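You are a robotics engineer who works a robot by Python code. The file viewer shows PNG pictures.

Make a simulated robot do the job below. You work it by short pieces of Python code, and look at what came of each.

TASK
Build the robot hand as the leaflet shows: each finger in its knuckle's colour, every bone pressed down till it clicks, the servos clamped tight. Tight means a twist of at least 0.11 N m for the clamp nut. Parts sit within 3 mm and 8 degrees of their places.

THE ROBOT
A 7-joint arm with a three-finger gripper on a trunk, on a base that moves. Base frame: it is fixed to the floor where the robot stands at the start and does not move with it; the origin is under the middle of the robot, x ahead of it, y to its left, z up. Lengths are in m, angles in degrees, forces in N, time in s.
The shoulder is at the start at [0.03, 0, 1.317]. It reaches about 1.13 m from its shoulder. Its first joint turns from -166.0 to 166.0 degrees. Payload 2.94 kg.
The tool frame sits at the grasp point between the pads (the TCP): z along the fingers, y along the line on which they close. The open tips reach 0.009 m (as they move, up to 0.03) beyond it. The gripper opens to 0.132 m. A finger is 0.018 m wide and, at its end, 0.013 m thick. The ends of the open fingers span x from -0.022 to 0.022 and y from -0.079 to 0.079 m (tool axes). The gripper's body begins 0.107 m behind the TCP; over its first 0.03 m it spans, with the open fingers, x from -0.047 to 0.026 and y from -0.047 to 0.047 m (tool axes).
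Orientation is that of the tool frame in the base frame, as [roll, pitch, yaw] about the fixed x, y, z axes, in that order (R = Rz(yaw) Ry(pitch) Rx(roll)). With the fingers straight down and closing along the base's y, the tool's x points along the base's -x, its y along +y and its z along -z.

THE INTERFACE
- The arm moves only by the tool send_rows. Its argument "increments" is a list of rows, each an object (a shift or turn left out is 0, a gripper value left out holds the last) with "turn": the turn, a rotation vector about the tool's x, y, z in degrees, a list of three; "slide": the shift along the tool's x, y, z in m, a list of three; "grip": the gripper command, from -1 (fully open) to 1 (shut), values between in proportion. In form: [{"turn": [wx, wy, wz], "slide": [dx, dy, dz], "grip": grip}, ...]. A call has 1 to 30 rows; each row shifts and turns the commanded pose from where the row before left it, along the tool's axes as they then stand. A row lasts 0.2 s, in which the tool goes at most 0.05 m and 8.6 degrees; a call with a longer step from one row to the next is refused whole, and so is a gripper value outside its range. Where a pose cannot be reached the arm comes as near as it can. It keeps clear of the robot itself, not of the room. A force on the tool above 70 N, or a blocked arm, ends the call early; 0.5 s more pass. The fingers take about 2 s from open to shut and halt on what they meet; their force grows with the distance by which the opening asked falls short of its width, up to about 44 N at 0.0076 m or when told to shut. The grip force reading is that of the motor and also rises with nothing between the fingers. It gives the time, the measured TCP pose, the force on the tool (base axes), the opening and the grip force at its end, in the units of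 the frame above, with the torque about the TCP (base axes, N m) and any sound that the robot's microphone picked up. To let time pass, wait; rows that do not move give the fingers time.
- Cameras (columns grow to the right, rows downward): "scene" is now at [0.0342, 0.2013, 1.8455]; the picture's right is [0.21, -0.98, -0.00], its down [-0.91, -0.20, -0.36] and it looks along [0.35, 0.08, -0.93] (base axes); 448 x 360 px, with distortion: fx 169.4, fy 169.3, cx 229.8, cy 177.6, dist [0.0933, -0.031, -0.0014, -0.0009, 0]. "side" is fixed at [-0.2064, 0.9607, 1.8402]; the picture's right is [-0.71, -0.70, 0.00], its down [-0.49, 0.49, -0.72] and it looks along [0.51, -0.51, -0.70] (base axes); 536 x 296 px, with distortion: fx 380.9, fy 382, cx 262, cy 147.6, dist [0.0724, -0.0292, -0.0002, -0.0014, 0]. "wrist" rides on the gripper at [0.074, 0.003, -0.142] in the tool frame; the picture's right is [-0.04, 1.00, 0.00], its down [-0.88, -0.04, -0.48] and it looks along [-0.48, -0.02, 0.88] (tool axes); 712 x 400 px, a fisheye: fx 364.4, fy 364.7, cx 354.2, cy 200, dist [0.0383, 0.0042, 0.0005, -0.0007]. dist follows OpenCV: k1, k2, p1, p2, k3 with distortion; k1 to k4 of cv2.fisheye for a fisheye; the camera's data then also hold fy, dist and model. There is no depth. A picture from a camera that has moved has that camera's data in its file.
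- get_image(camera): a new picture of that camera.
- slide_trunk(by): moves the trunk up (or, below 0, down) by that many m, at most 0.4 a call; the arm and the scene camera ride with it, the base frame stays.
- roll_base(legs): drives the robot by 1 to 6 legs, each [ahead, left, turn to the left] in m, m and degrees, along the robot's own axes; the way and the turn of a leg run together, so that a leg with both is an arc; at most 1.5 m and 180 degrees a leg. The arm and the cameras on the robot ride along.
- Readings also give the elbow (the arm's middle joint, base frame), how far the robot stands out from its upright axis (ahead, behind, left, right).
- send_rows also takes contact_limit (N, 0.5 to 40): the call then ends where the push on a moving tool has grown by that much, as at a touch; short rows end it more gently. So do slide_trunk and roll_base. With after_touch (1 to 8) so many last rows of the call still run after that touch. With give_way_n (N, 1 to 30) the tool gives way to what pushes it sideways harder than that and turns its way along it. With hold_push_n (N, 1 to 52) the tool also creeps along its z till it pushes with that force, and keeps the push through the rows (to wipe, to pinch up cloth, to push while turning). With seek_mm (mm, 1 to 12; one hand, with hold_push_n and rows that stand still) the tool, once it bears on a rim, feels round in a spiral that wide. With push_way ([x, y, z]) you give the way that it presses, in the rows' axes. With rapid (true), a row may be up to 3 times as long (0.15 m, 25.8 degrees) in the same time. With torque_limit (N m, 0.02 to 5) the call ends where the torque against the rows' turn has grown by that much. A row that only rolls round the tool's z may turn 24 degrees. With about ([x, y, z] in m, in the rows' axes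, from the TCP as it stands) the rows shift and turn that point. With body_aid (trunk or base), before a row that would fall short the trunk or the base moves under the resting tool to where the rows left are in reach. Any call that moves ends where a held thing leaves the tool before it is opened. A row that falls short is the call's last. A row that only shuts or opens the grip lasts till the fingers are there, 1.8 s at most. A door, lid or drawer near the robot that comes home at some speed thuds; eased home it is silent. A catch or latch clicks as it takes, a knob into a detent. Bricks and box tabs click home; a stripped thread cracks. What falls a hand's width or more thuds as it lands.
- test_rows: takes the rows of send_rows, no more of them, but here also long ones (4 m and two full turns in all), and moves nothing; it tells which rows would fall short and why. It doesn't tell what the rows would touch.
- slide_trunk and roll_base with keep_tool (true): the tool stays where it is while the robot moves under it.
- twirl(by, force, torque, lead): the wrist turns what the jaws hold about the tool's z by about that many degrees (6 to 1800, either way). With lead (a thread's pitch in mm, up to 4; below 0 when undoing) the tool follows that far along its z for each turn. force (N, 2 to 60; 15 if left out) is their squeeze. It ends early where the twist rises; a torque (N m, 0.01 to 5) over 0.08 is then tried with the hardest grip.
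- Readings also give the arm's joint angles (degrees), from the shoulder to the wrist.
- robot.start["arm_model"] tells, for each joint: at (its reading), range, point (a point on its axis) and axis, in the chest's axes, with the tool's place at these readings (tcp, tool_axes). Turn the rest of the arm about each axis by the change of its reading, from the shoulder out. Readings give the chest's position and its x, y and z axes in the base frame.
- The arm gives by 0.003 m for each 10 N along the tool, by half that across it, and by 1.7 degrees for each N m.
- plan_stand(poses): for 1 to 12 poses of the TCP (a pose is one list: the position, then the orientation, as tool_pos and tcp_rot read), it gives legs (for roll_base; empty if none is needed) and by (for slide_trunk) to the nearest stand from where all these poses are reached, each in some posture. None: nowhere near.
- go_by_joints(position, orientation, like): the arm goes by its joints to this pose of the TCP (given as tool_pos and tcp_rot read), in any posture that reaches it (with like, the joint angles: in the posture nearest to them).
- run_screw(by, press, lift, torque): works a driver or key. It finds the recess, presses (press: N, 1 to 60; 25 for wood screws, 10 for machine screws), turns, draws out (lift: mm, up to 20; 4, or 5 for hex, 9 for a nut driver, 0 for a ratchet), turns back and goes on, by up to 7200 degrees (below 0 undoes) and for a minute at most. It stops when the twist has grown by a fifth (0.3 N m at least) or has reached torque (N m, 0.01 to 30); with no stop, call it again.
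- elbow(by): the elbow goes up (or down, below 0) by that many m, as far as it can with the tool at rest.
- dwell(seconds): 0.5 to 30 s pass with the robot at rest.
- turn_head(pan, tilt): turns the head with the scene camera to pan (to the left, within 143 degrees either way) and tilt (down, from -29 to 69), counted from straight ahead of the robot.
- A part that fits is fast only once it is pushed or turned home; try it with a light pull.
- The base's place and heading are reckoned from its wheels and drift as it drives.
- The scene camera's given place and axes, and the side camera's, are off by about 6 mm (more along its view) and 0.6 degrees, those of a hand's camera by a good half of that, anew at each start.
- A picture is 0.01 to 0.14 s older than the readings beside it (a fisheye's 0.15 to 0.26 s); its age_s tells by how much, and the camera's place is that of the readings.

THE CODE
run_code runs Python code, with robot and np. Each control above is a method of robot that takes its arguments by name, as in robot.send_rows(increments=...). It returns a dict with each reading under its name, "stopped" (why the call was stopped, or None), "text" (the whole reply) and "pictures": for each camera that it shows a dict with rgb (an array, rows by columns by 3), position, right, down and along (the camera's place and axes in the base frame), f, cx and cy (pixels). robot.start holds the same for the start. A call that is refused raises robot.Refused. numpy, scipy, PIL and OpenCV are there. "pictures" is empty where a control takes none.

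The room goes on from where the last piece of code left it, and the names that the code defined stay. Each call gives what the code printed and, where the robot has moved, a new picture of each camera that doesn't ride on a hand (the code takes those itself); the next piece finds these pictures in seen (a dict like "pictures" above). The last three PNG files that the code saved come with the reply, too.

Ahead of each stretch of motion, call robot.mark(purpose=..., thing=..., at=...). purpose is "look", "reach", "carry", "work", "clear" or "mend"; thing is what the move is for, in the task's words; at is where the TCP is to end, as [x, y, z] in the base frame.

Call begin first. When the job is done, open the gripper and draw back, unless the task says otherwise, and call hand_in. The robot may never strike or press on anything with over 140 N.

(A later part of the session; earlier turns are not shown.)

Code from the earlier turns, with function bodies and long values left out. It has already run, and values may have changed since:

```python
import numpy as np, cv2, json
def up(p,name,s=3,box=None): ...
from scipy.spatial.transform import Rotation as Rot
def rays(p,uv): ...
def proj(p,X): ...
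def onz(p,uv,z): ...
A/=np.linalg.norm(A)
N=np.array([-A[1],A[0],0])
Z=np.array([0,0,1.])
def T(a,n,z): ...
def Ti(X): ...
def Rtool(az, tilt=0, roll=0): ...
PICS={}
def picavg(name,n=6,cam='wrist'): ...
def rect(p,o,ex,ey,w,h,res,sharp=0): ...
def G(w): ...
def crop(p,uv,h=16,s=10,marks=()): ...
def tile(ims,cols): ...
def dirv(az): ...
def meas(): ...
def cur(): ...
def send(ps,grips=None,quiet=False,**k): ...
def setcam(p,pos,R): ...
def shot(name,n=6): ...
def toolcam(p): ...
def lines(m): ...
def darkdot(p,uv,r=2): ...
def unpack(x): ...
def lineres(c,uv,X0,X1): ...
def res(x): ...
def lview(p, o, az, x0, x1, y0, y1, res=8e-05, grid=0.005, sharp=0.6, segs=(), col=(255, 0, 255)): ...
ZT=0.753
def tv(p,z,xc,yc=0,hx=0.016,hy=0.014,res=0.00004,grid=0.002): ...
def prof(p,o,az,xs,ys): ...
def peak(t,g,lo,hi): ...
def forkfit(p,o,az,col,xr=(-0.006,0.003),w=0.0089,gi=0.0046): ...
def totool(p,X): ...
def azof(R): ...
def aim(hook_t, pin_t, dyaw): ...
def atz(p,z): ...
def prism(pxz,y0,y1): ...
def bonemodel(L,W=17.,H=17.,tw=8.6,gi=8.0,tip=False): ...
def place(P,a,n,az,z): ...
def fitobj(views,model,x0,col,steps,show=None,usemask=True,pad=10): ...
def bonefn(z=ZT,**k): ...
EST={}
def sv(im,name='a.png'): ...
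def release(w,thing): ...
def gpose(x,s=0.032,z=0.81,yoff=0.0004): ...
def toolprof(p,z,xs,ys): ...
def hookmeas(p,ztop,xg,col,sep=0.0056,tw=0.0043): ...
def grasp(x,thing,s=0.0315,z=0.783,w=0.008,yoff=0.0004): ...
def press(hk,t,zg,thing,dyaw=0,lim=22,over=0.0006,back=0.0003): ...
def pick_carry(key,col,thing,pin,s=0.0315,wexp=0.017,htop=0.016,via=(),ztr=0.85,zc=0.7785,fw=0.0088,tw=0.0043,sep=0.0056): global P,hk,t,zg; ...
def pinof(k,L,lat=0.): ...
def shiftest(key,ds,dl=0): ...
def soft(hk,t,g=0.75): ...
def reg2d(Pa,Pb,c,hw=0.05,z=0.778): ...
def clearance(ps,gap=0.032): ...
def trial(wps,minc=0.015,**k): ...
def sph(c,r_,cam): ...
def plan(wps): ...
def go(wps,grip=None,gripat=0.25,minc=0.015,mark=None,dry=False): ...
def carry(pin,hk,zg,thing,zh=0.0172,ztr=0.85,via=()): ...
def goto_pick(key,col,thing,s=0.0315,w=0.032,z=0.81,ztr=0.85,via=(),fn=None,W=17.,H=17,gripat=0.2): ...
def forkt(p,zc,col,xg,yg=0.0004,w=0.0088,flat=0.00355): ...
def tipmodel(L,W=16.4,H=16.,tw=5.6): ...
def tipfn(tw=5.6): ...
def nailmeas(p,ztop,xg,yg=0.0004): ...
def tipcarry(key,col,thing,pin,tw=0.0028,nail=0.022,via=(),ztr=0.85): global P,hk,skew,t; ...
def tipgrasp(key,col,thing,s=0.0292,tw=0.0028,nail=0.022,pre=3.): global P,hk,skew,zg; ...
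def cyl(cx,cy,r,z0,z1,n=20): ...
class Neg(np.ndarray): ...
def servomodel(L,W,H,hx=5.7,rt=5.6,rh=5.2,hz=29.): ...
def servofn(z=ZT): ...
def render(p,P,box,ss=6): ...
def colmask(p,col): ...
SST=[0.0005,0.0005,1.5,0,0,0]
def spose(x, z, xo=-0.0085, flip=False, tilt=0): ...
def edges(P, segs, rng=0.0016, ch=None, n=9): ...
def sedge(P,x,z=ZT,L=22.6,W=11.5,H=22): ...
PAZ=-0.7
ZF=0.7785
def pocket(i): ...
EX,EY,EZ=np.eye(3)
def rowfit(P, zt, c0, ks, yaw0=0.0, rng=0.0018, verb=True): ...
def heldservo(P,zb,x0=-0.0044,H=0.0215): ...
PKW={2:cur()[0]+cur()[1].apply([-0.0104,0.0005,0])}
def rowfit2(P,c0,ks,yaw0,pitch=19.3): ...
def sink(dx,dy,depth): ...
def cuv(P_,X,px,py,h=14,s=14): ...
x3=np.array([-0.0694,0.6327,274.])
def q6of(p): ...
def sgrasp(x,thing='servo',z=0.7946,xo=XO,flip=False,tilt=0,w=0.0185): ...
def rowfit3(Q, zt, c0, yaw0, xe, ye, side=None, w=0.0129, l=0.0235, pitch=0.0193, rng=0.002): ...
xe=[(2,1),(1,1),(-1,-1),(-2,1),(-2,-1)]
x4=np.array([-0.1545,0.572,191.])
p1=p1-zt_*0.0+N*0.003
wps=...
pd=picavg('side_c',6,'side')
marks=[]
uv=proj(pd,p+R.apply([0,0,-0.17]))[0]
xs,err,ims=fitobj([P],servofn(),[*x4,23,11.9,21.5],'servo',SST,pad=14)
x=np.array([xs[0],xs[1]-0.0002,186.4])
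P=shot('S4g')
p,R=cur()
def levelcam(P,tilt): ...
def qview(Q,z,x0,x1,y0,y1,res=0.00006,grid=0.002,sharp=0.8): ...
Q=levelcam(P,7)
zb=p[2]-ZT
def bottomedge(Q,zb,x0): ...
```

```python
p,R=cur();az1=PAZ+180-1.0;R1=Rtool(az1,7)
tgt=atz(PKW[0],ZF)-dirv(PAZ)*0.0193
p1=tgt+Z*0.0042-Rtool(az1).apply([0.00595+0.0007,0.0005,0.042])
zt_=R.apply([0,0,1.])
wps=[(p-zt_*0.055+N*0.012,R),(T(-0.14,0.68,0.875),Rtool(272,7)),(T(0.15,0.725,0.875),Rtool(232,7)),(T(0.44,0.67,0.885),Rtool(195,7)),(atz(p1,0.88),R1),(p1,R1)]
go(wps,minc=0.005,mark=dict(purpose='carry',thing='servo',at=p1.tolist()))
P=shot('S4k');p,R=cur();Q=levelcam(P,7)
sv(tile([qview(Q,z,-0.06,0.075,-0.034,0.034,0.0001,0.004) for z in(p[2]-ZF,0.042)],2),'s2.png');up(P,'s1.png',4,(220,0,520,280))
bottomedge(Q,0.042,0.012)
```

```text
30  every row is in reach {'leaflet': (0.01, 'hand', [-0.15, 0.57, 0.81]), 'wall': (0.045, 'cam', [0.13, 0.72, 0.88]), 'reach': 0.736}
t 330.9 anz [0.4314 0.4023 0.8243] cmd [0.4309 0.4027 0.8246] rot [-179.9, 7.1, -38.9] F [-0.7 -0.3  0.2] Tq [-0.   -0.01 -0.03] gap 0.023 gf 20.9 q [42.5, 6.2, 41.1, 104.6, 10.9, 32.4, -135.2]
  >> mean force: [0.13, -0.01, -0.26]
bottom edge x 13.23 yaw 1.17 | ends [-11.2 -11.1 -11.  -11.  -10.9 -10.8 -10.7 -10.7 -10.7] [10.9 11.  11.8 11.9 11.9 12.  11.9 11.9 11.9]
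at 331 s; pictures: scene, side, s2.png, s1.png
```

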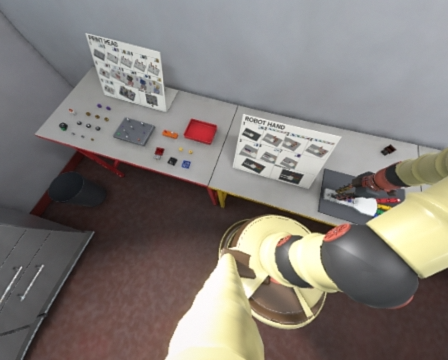

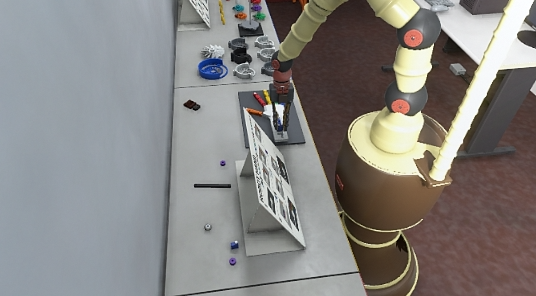

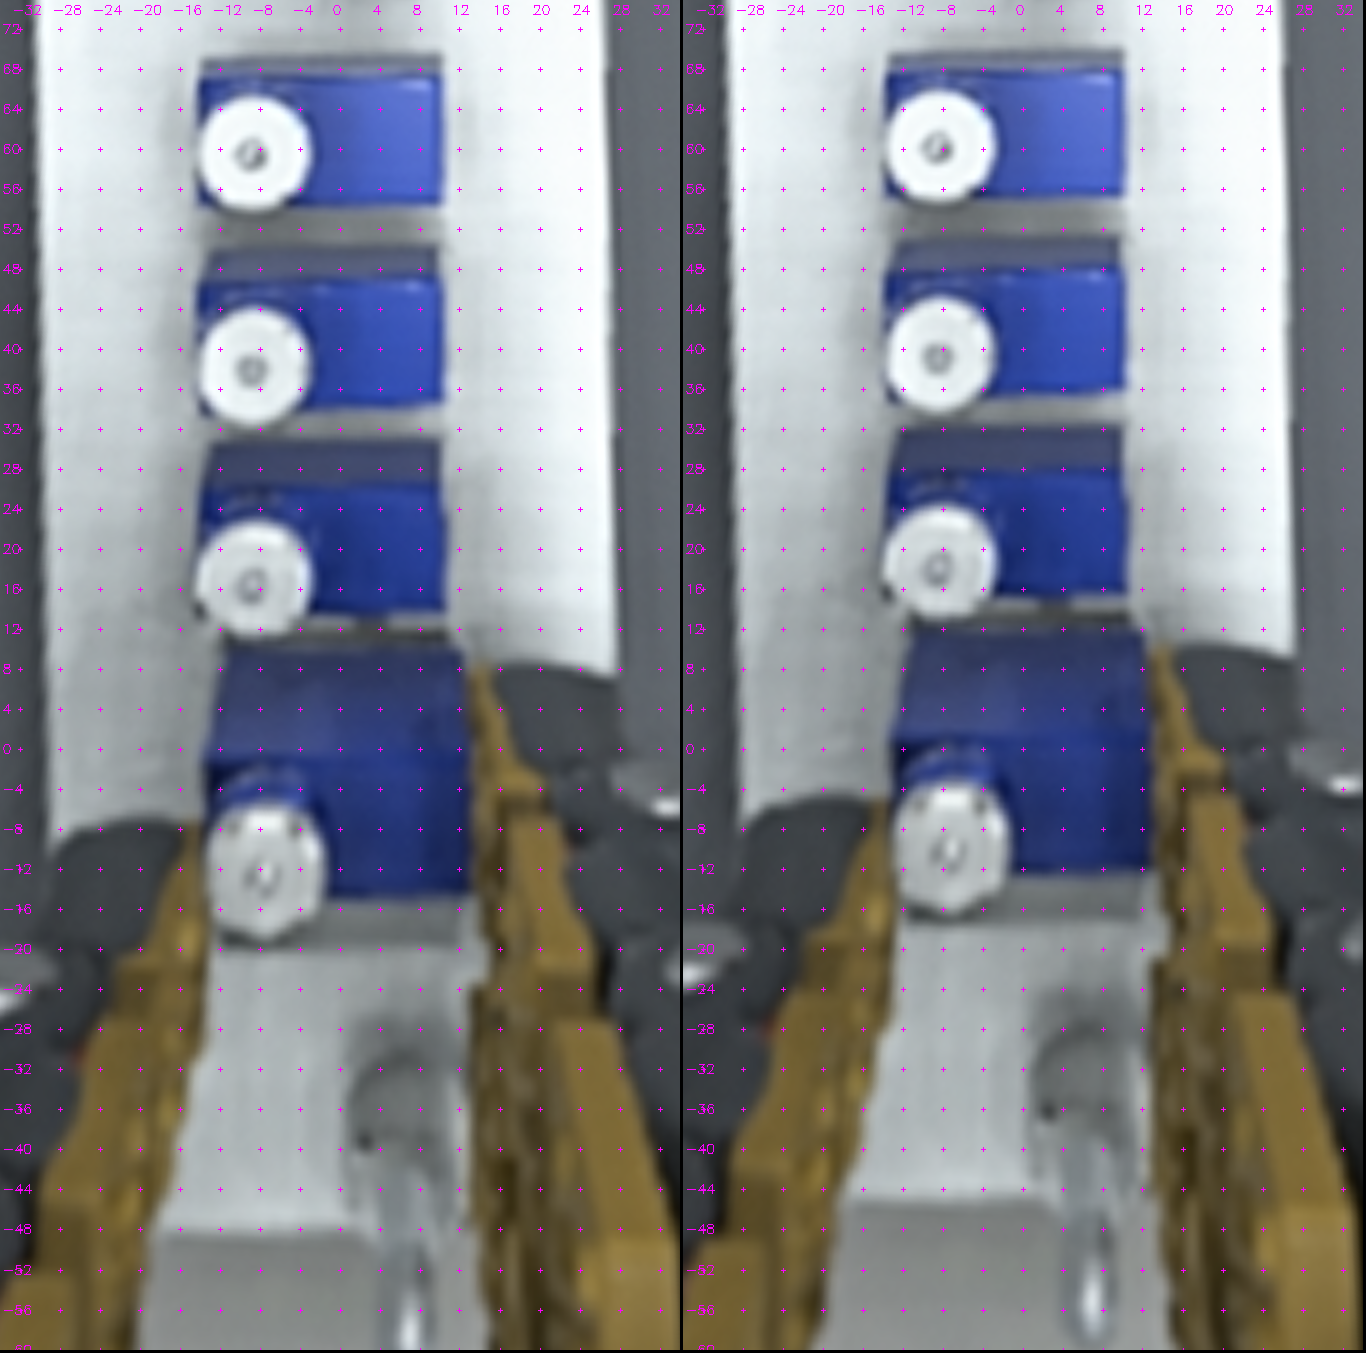

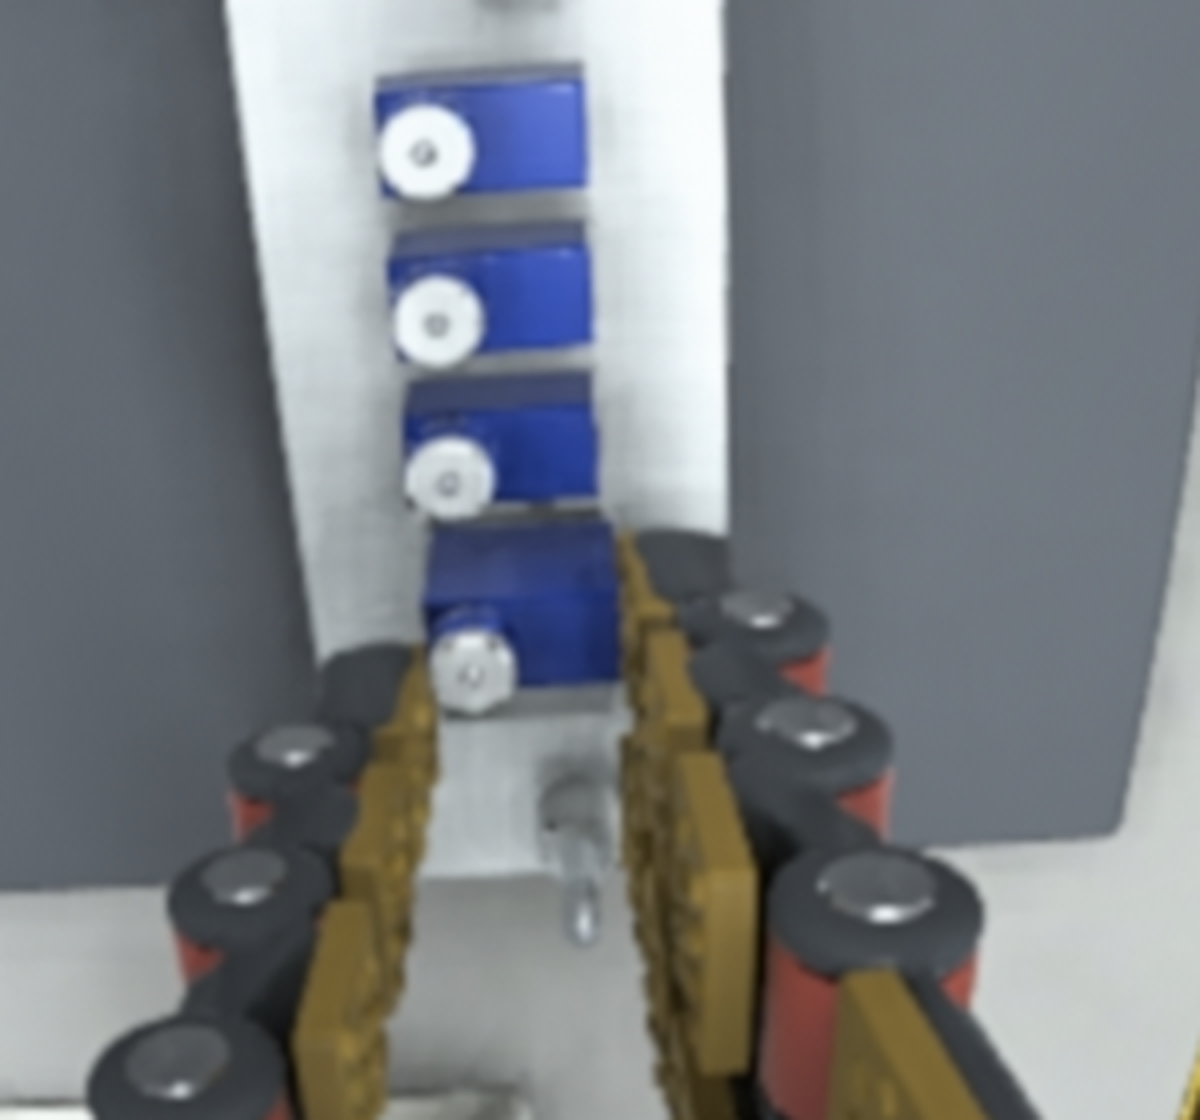

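```python
xe4=[(3,1),(2,1),(1,1),(-1,-1)]
c,yw,zt=rowfit3(Q,p[2]-ZF,(0.0055,-0.0007),-1,xe4,[],(0.0286,0.015,0.06,(1,-1)))
c,yw,zt=rowfit3(Q,p[2]-ZF,c,yw,xe4,[],(0.0288,0.015,0.06,(1,-1)))
print(p[2]-ZF)
sv(tile([qview(Q,0.042,-0.0,0.022,-0.016,0.016,0.00004),qview(Q,0.0205,-0.004,0.018,-0.016,0.016,0.00004)],2),'s1.png')
```

```text
pocket [ 5.34 -1.27] yaw -0.33 z 46.9 rms 0.43 [('x', 3.0, 1.0, -0.23), ('x', 2.0, 1.0, 0.01), ('x', 1.0, 1.0, -0.19), ('x', -1.0, -1.0, -0.23), ('s', 1.0, -0.03), ('s', -1.0, -0.04)]
pocket [ 5.23 -1.28] yaw -0.33 z 47.3 rms 0.44 [('x', 3.0, 1.0, -0.16), ('x', 2.0, 1.0, 0.05), ('x', 1.0, 1.0, -0.2), ('x', -1.0, -1.0, -0.33), ('s', 1.0, -0.18), ('s', -1.0, 0.1)]
0.04610000000000003
at 331 s; pictures: s1.png
```

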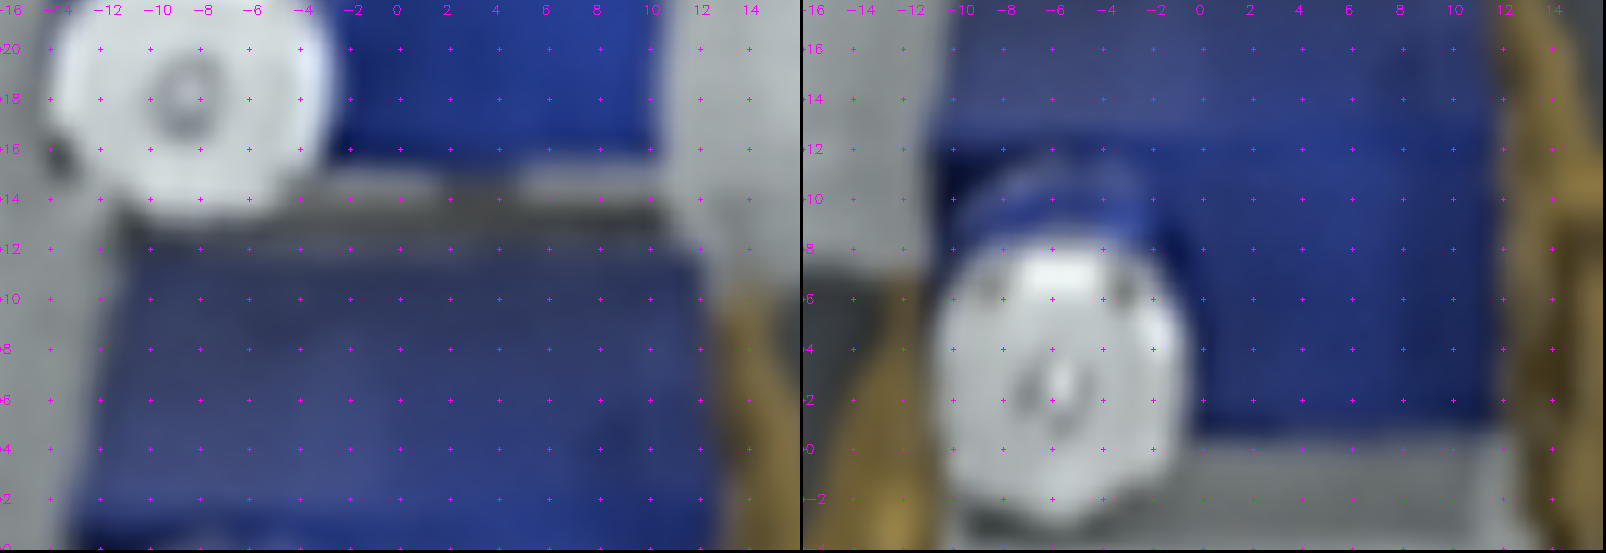

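```python
p,R=cur();RL=Rtool(az1);az1-=0.5;R1=Rtool(az1,7)
p1=p+RL.apply([-0.0003,-0.0012,0.0026])
robot.mark(purpose='carry',thing='servo',at=(p1-Z*0.012).tolist())
send([(p1,R1)]*3)
P=shot('S4k2');p,R=cur();Q=levelcam(P,7)
c,yw,zt=rowfit3(Q,p[2]-ZF,(0.006,0.0005),-1,xe4,[],(0.0286,0.015,0.06,(1,-1)),rng=0.0012)
print(p[2]-ZF)
sv(qview(Q,0.042,-0.03,0.04,-0.024,0.024),'s2.png')
```

```text
t 331.6 anz [0.4304 0.4042 0.822 ] cmd [0.4306 0.404  0.822 ] rot [-179.9, 7.0, -39.3] F [ 0.2 -0.2 -0.5] Tq [-0.01 -0.01  0.01] gap 0.023 gf 20.7 q [42.4, 6.6, 41.2, 104.4, 11.1, 32.2, -134.8]
  >> mean force: [0.14, -0.17, 0.06]
pocket [7.   0.84] yaw -1.61 z 43.2 rms 0.13 [('x', 3.0, 1.0, -0.12), ('x', 2.0, 1.0, 0.06), ('x', 1.0, 1.0, -0.18), ('x', -1.0, -1.0, -0.03), ('s', 1.0, 0.03), ('s', -1.0, 0.03)]
0.04349999999999998
at 332 s; pictures: scene, side, s2.png
```

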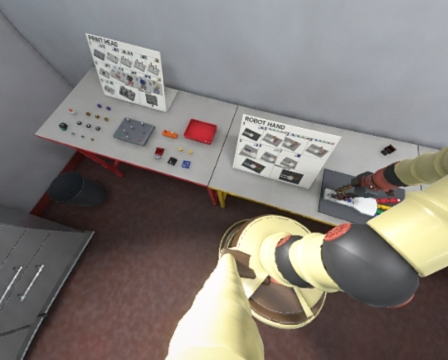

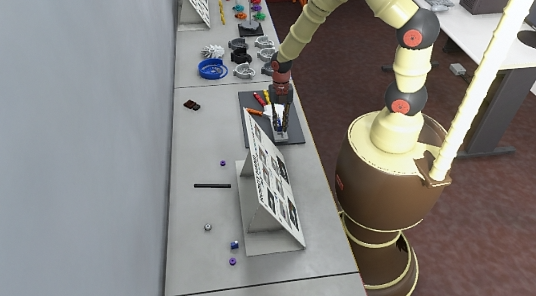

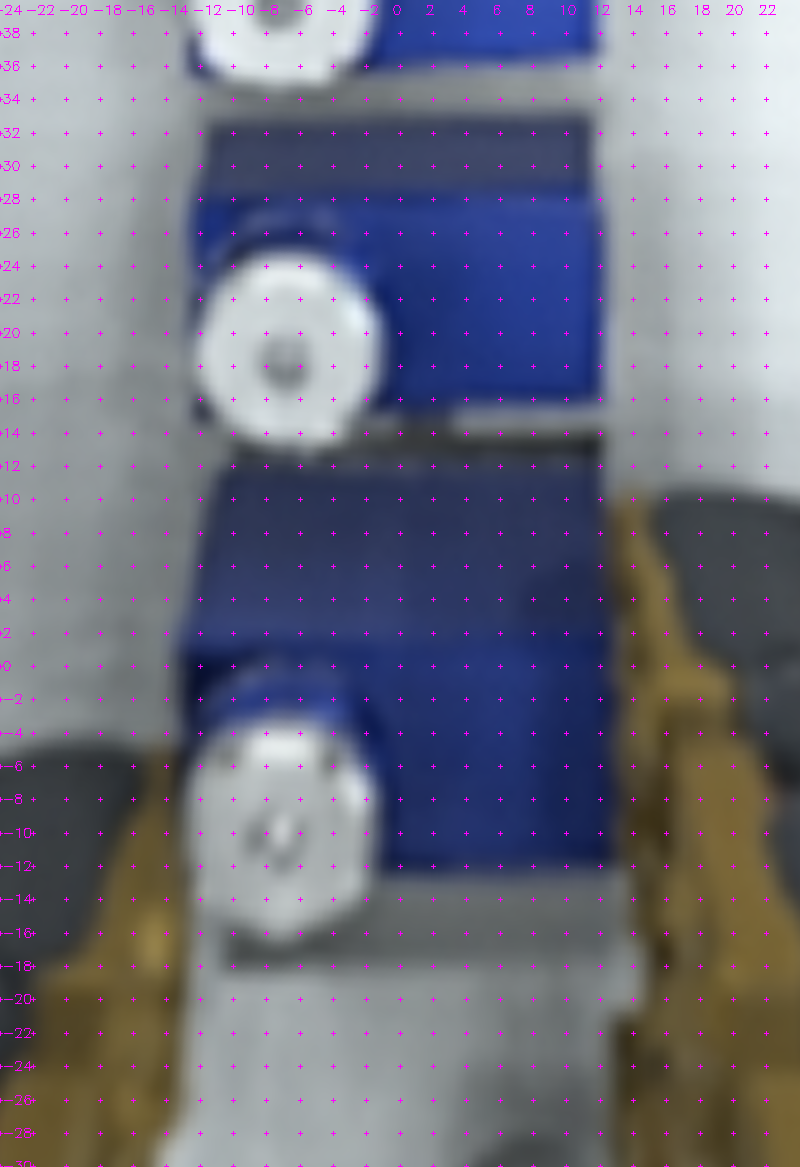

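```python
CMD_R=Rtool(az1+0.3,7)
def sink(dx,dy,depth,R1=None):
    p,R=cur();RL=Rtool(azof(R));p1=p+RL.apply([dx,dy,0.0]);R1=R if R1 is None else R1
    ds=[0.001,0.002,0.0035,0.0055,0.008]+list(np.arange(depth-0.002,depth+0.0026,0.0015))
    ds=sorted(set(round(d,4) for d in ds if d>0))
    return send([(p1,R1)]+[(p1-Z*d,R1) for d in ds],contact_limit=4)
r=sink(0.00055,0.00015,0.0122,CMD_R)
P=shot('S4q');p,R=cur();Q=levelcam(P,7)
c,yw,zt=rowfit3(Q,p[2]-ZF,(0.006,0.0005),-1,xe4,[],(0.0286,0.025,0.06,(1,-1)),rng=0.0012)
up(P,'s1.png',4,(220,0,520,280))
```

```text
t 333.0 anz [0.4306 0.4041 0.8219] cmd [0.4311 0.4038 0.8219] rot [-180.0, 7.3, -38.9] F [-1.  -0.7  0.9] Tq [0.   0.01 0.03] gap 0.023 gf 20.6 q [42.4, 6.7, 41.2, 104.3, 11.0, 32.3, -135.2]
  >> stopped in row 4: the force on the tool changed by as much as was asked; the commanded pose now lies on the row's line, as far along as the tool got
pocket [7.04 0.89] yaw -0.50 z 43.2 rms 0.27 [('x', 3.0, 1.0, -0.16), ('x', 2.0, 1.0, 0.1), ('x', 1.0, 1.0, -0.16), ('x', -1.0, -1.0, -0.05), ('s', 1.0, -0.06), ('s', -1.0, -0.03)]
at 333 s; pictures: scene, side, s1.png
```

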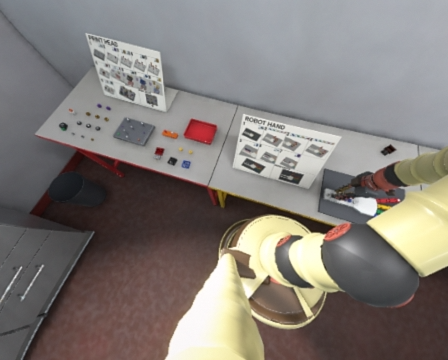

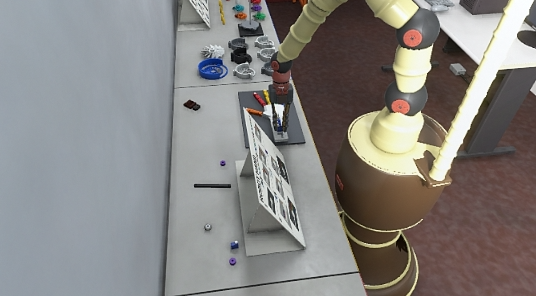

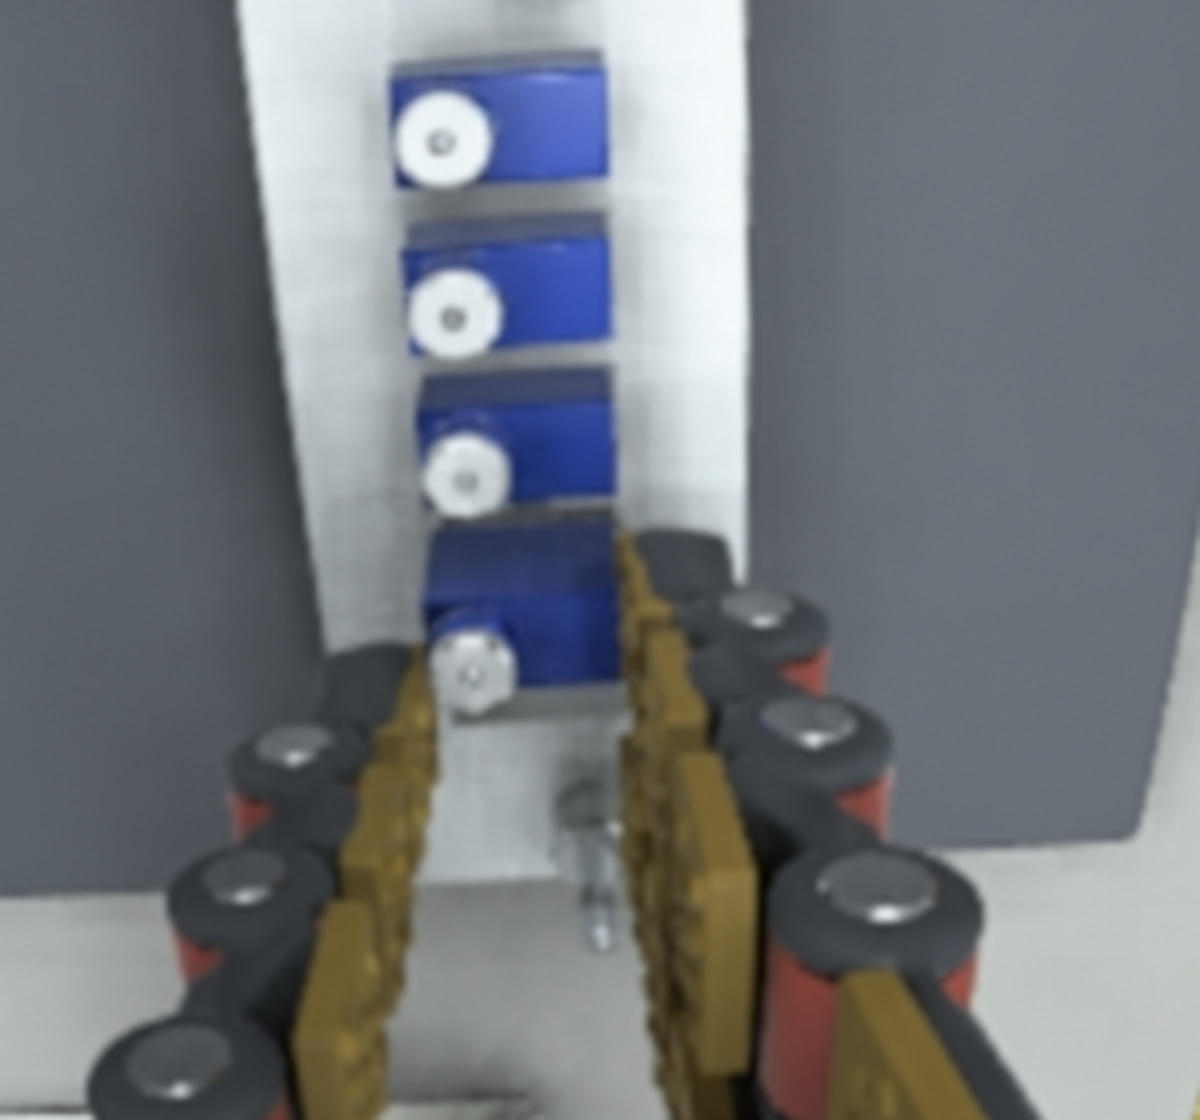

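```python
p,R=cur();RL=Rtool(azof(R))
p1=p+RL.apply([0.0007,0.0003,0.0])
send([(p1,R)]*2)
P=shot('S4k3');p,R=cur();Q=levelcam(P,7)
c,yw,zt=rowfit3(Q,p[2]-ZF,(0.006,0.0005),-1,xe4,[],(0.0286,0.02,0.06,(1,-1)),rng=0.0012)
sv(tile([qview(Q,0.042,-0.022,0.022,-0.016,0.016,0.00004),qview(Q,0.0205,-0.016,0.028,-0.016,0.016,0.00004)],2),'s1.png')
```

```text
t 333.4 anz [0.4324 0.4041 0.8213] cmd [0.432  0.4037 0.8217] rot [-180.0, 7.3, -38.9] F [0.2 0.2 0.3] Tq [0.02 0.03 0.01] gap 0.023 gf 21.1 q [42.5, 6.8, 41.2, 104.1, 11.1, 32.4, -135.4]
pocket [7.02 0.9 ] yaw -0.65 z 43.3 rms 0.29 [('x', 3.0, 1.0, -0.15), ('x', 2.0, 1.0, 0.08), ('x', 1.0, 1.0, -0.1), ('x', -1.0, -1.0, -0.09), ('s', 1.0, -0.02), ('s', -1.0, -0.09)]
at 333 s; pictures: scene, side, s1.png
```

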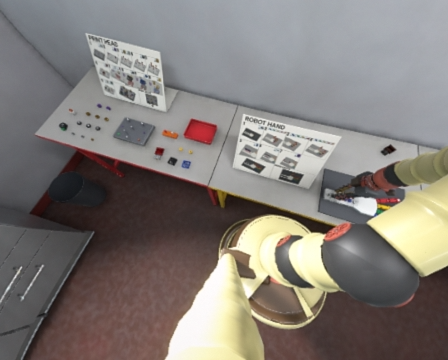

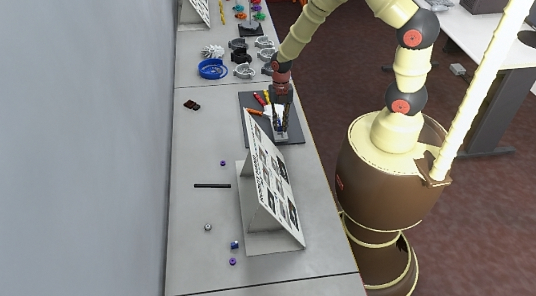

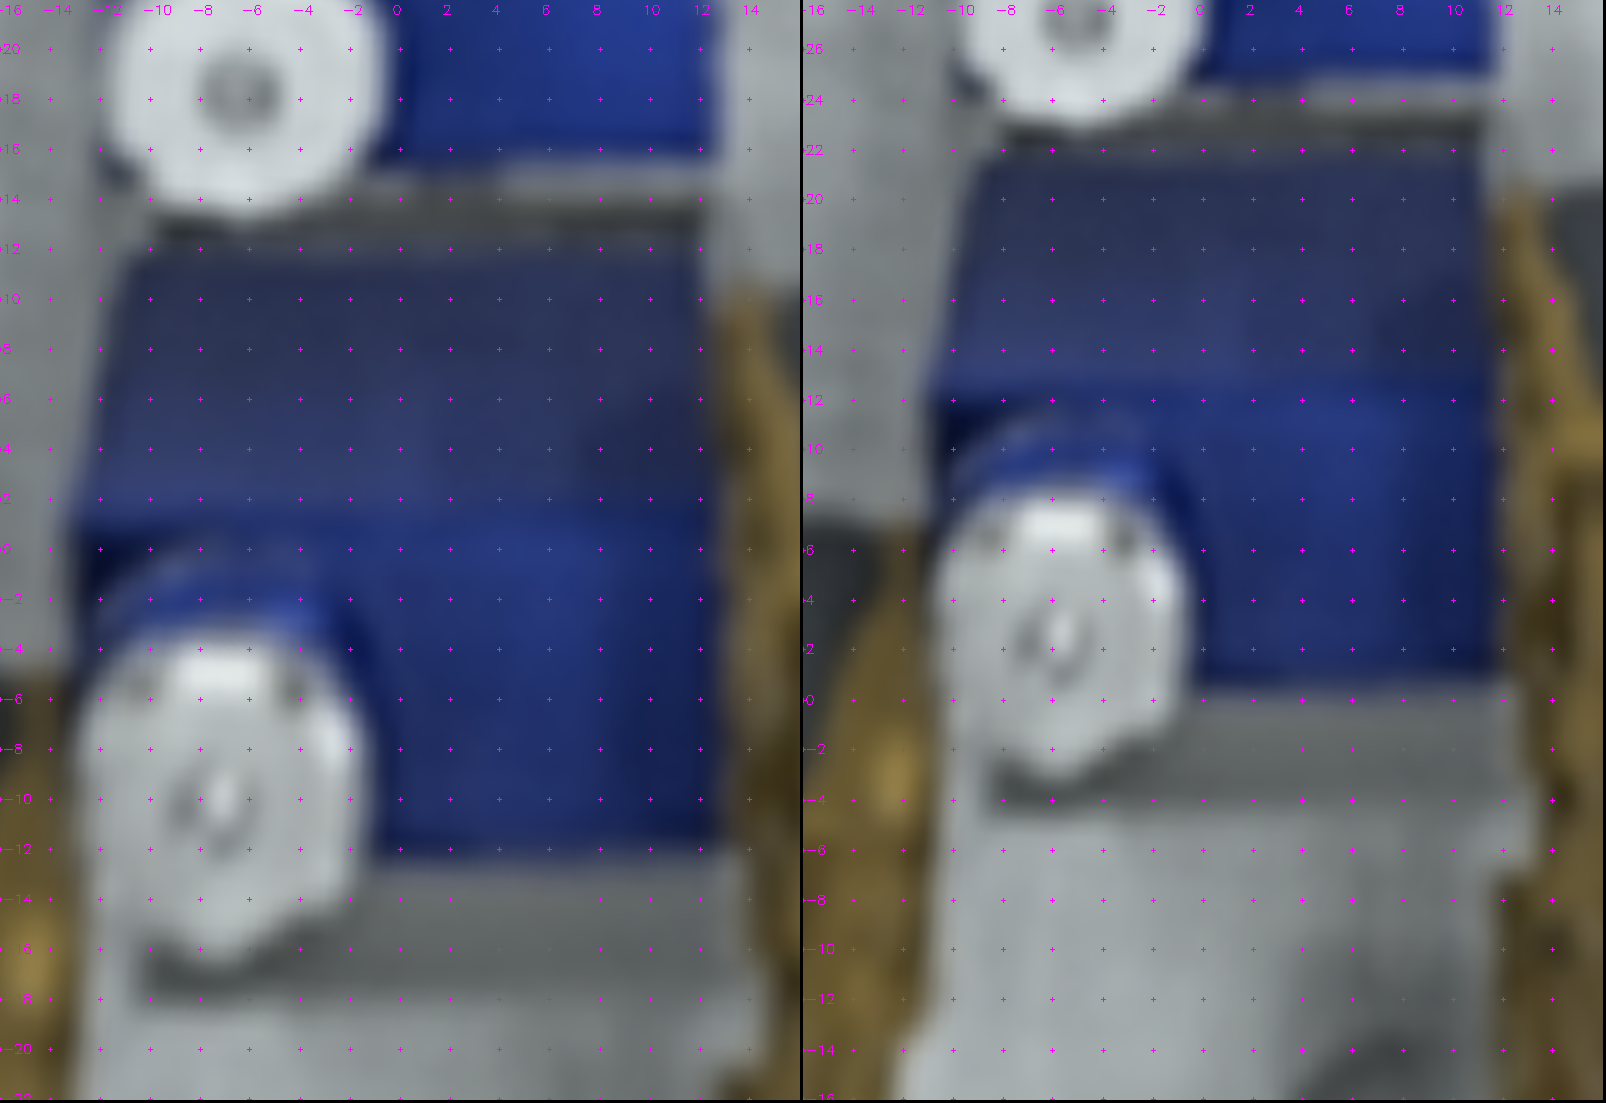

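```python
P=shot('S4k3');Q=levelcam(P,7);p,R=cur()
c,yw,zt=rowfit3(Q,p[2]-ZF,(0.006,0.0005),-1,xe4,[],(0.0286,0.02,0.06,(1,-1)),rng=0.0012)
if c[0]>0.0067:
    p1=p+RL.apply([0.0006,0.0003,0.0])
    send([(p1,R)]*3)
    P=shot('S4k4');p,R=cur();Q=levelcam(P,7)
    c,yw,zt=rowfit3(Q,p[2]-ZF,(0.006,0.0005),-1,xe4,[],(0.0286,0.02,0.06,(1,-1)),rng=0.0012)
sv(qview(Q,0.042,-0.022,0.022,-0.016,0.016,0.00004),'s1.png')
```

```text
pocket [7.05 0.91] yaw -0.61 z 43.3 rms 0.28 [('x', 3.0, 1.0, -0.17), ('x', 2.0, 1.0, 0.03), ('x', 1.0, 1.0, -0.1), ('x', -1.0, -1.0, -0.09), ('s', 1.0, 0.07), ('s', -1.0, 0.04)]
t 334.1 anz [0.4324 0.4041 0.8212] cmd [0.4325 0.4035 0.8216] rot [-180.0, 7.0, -38.9] F [-0.3 -0.6  0.1] Tq [-0.    0.02  0.  ] gap 0.023 gf 20.0 q [42.5, 6.8, 41.2, 104.2, 11.0, 32.3, -135.3]
  >> mean force: [0.13, -0.21, -0.05]
pocket [5.92 0.56] yaw -0.56 z 42.8 rms 0.27 [('x', 3.0, 1.0, -0.15), ('x', 2.0, 1.0, 0.06), ('x', 1.0, 1.0, -0.08), ('x', -1.0, -1.0, -0.01), ('s', 1.0, 0.01), ('s', -1.0, -0.03)]
at 334 s; pictures: scene, side, s1.png
```

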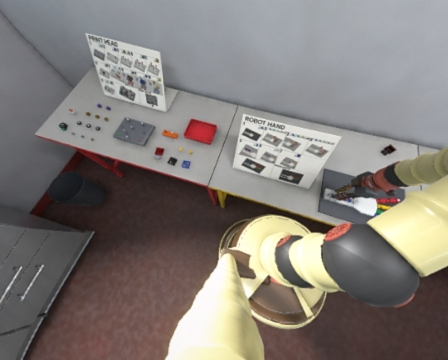

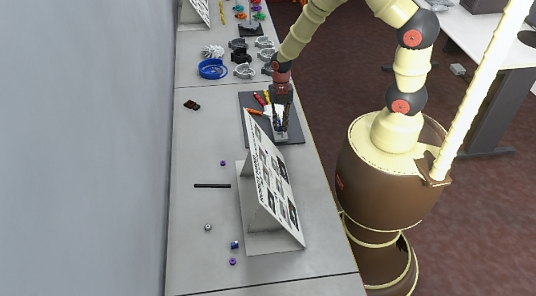

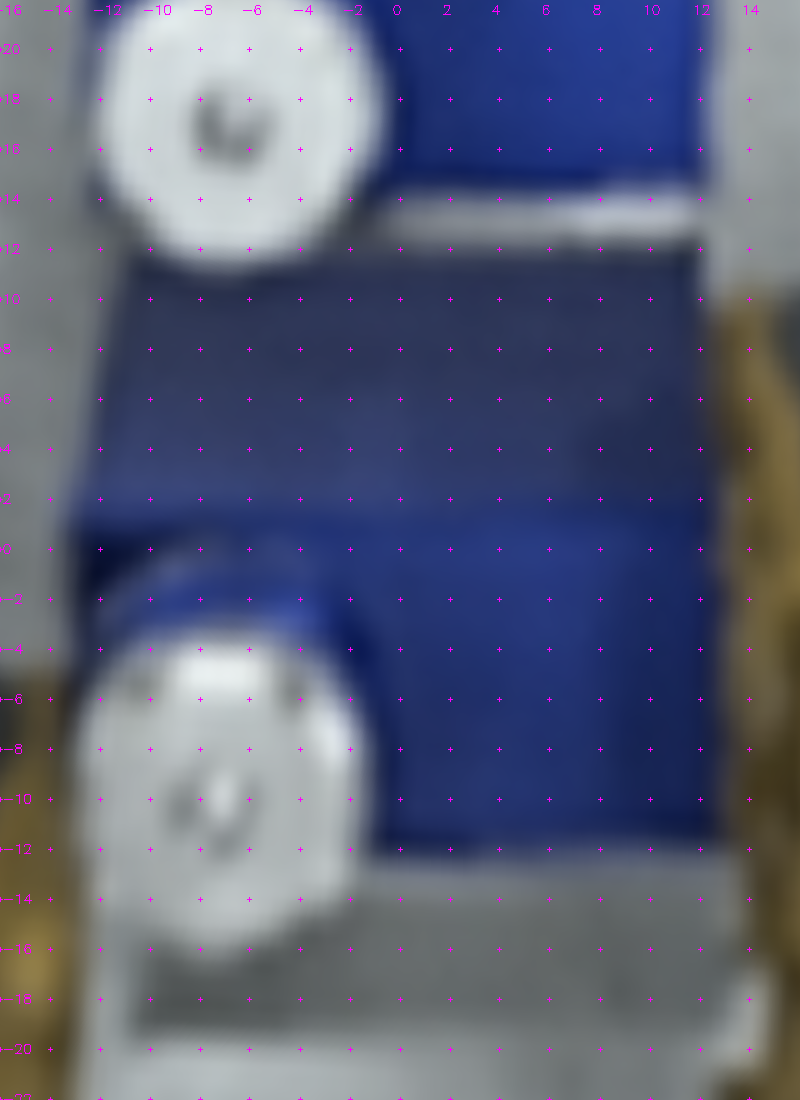

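```python
r=sink(0.0,0.0,0.0118)
P=shot('S4q');p,R=cur();Q=levelcam(P,7)
c,yw,zt=rowfit3(Q,p[2]-ZF,(0.006,0.0005),-1,xe4,[],(0.0286,0.025,0.06,(1,-1)),rng=0.0012)
up(P,'s1.png',4,(220,0,520,280))
```

```text
t 336.6 anz [0.4313 0.4025 0.8115] cmd [0.4325 0.4035 0.8115] rot [-180.0, 7.0, -38.9] F [-0.  -0.1 -0.3] Tq [ 0.02 -0.02 -0.01] gap 0.023 gf 20.6 q [42.5, 7.6, 41.9, 103.8, 11.4, 31.2, -135.7]
  >> stopped in row 10: the force on the tool changed by as much as was asked; the commanded pose now lies on the row's line, as far along as the tool got
pocket [6.33 0.16] yaw -0.50 z 32.9 rms 0.27 [('x', 3.0, 1.0, -0.08), ('x', 2.0, 1.0, -0.0), ('x', 1.0, 1.0, -0.06), ('x', -1.0, -1.0, -0.01), ('s', 1.0, -0.02), ('s', -1.0, 0.02)]
at 337 s; pictures: scene, side, s1.png
```

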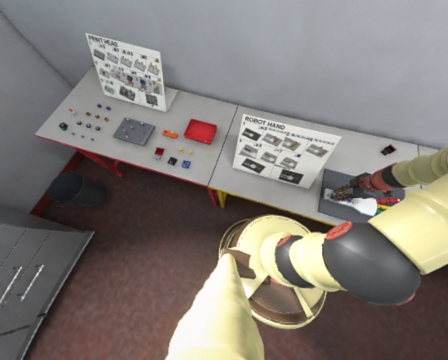

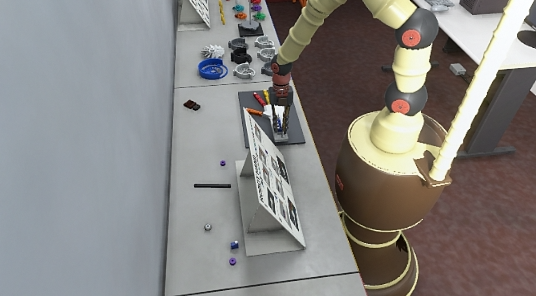

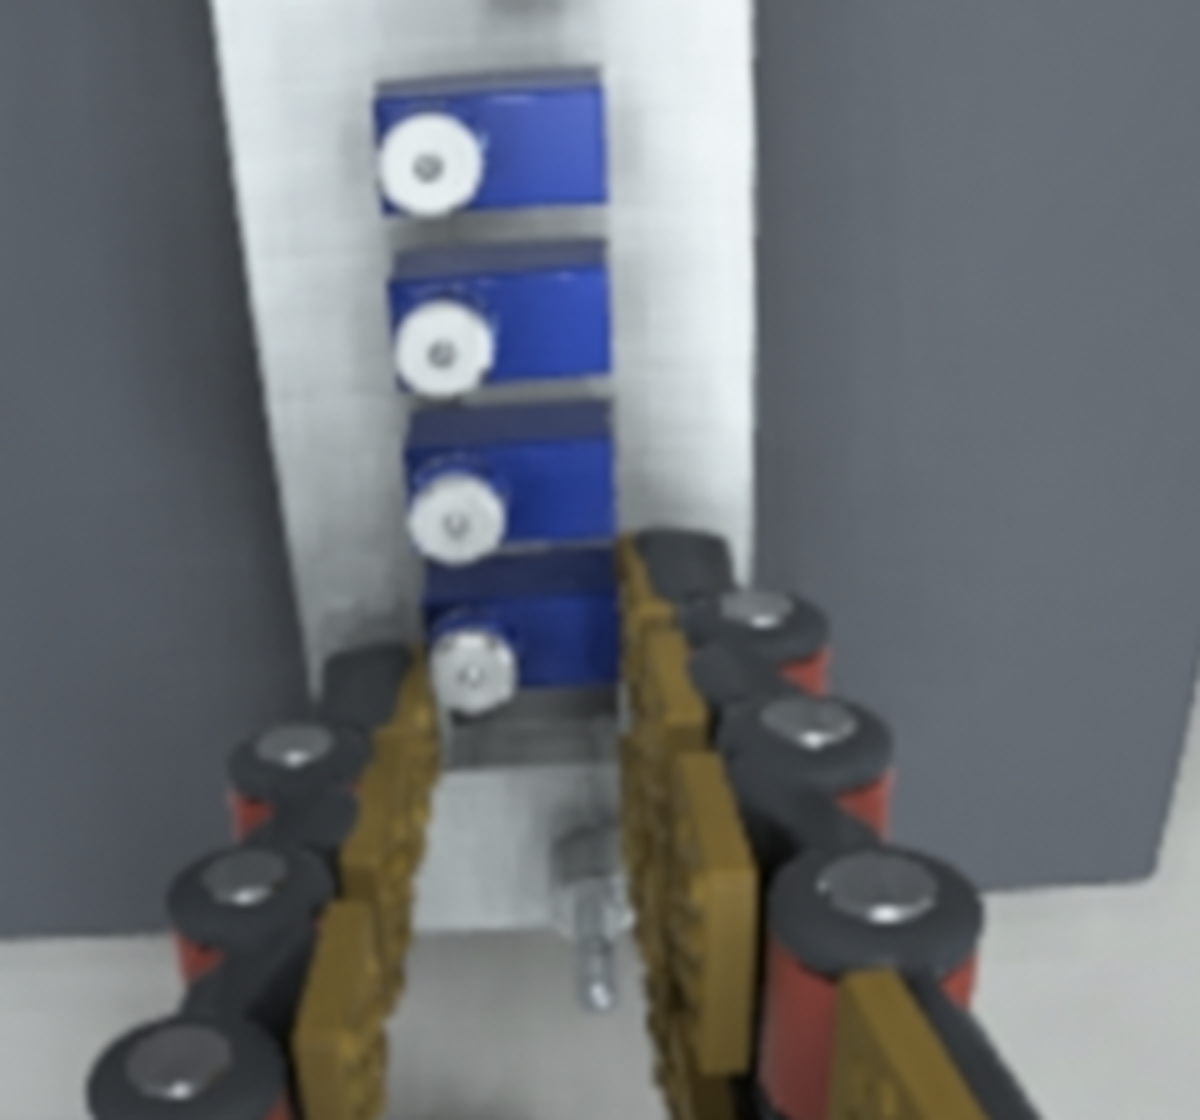

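```python
p,R=cur();PKW[-1]=p+Rtool(azof(R)).apply([0.0063,0.0003,0]);print(Ti(PKW[-1]))
Ph=PICS['S4h']
xs3,err,ims=fitobj([Ph],servofn(),[*x3,23,11.9,21.5],'servo',SST,pad=10);print(xs3,err)
print('rib foot',Ti(onz(Ph,np.array([[1408,353.]])/2.5-.3,ZT+0.002)[0]),'plate corner',Ti(onz(Ph,np.array([[1117,248.]])/2.5-.3,ZT+0.002)[0]))
# rib back edge: intersect rays with plane a=const
rf=Ti(onz(Ph,np.array([[1408,353.]])/2.5-.3,ZT+0.002)[0])
for uv in[(1470,490),(1540,680),(1590,800),(1635,995)]:
    d=rays(Ph,np.array([uv])/2.5-.3)[0];C=Ph['position'];t=(rf[0]-C@A)/(d@A);print(Ti(C+d*t))
# studs seen from above
ims=[]
Q=toolcam(PICS['S2q']);c,yw,zt=rowfit3(Q,0.032,(-0.013,0.0006),1.6,[(1,1),(2,1),(2,-1),(3,1),(3,-1)],[(2,1),(2,-1),(3,1),(3,-1)],(0.0286,0.035,0.075,(1,-1)))
for dz in(0.0,0.010,0.030): ims.append(qview(Q,zt-dz,0.052,0.078,-0.016,0.01,0.00005))
Q=toolcam(PICS['S5q']);c2,yw2,zt2=rowfit3(Q,0.0304,(0.0077,0.0005),1.2,xe,[(-2,-1)],(0.0286,0.025,0.048,(1,-1)))
for dz in(0.0,0.010,0.030): ims.append(qview(Q,zt2-dz,0.052,0.078,-0.005,0.021,0.00005))
sv(tile(ims,3),'s1.png')
ims=[]
for dz in(0.0,0.010,0.030): ims.append(qview(Q,zt2-dz,-0.075,-0.035,-0.008,0.018,0.00005))
sv(tile(ims,3),'s2.png')
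```

```text
[0.4388 0.403  0.8115]
[ -0.0651   0.6352 275.0456  23.      11.9     21.5   ] 0.12243422813520849
rib foot [-0.0186  0.5905  0.755 ] plate corner [-0.1039  0.6012  0.755 ]
[-0.0186  0.5775  0.7985]
[-0.0186  0.5632  0.8448]
[-0.0186  0.5583  0.8718]
[-0.0186  0.5468  0.9072]
pocket [-12.97   0.63] yaw 1.63 z 32.1 rms 0.19 [('x', 1.0, 1.0, 0.1), ('x', 2.0, 1.0, 0.06), ('x', 2.0, -1.0, -0.07), ('x', 3.0, 1.0, -0.06), ('x', 3.0, -1.0, 0.03), ('y', 2.0, 1.0, -0.18), ('y', 2.0, -1.0, 0.27), ('y', 3.0, 1.0, -0.18), ('y', 3.0, -1.0, -0.11), ('s', 1.0, 0.28), ('s', -1.0, 0.01)]
pocket [7.75 0.56] yaw 1.24 z 30.4 rms 0.17 [('x', 2.0, 1.0, -0.01), ('x', 1.0, 1.0, 0.16), ('x', -1.0, -1.0, 0.06), ('x', -2.0, 1.0, -0.28), ('x', -2.0, -1.0, 0.14), ('y', -2.0, -1.0, 0.02), ('s', 1.0, -0.08), ('s', -1.0, 0.06)]
at 337 s; pictures: s1.png, s2.png
```

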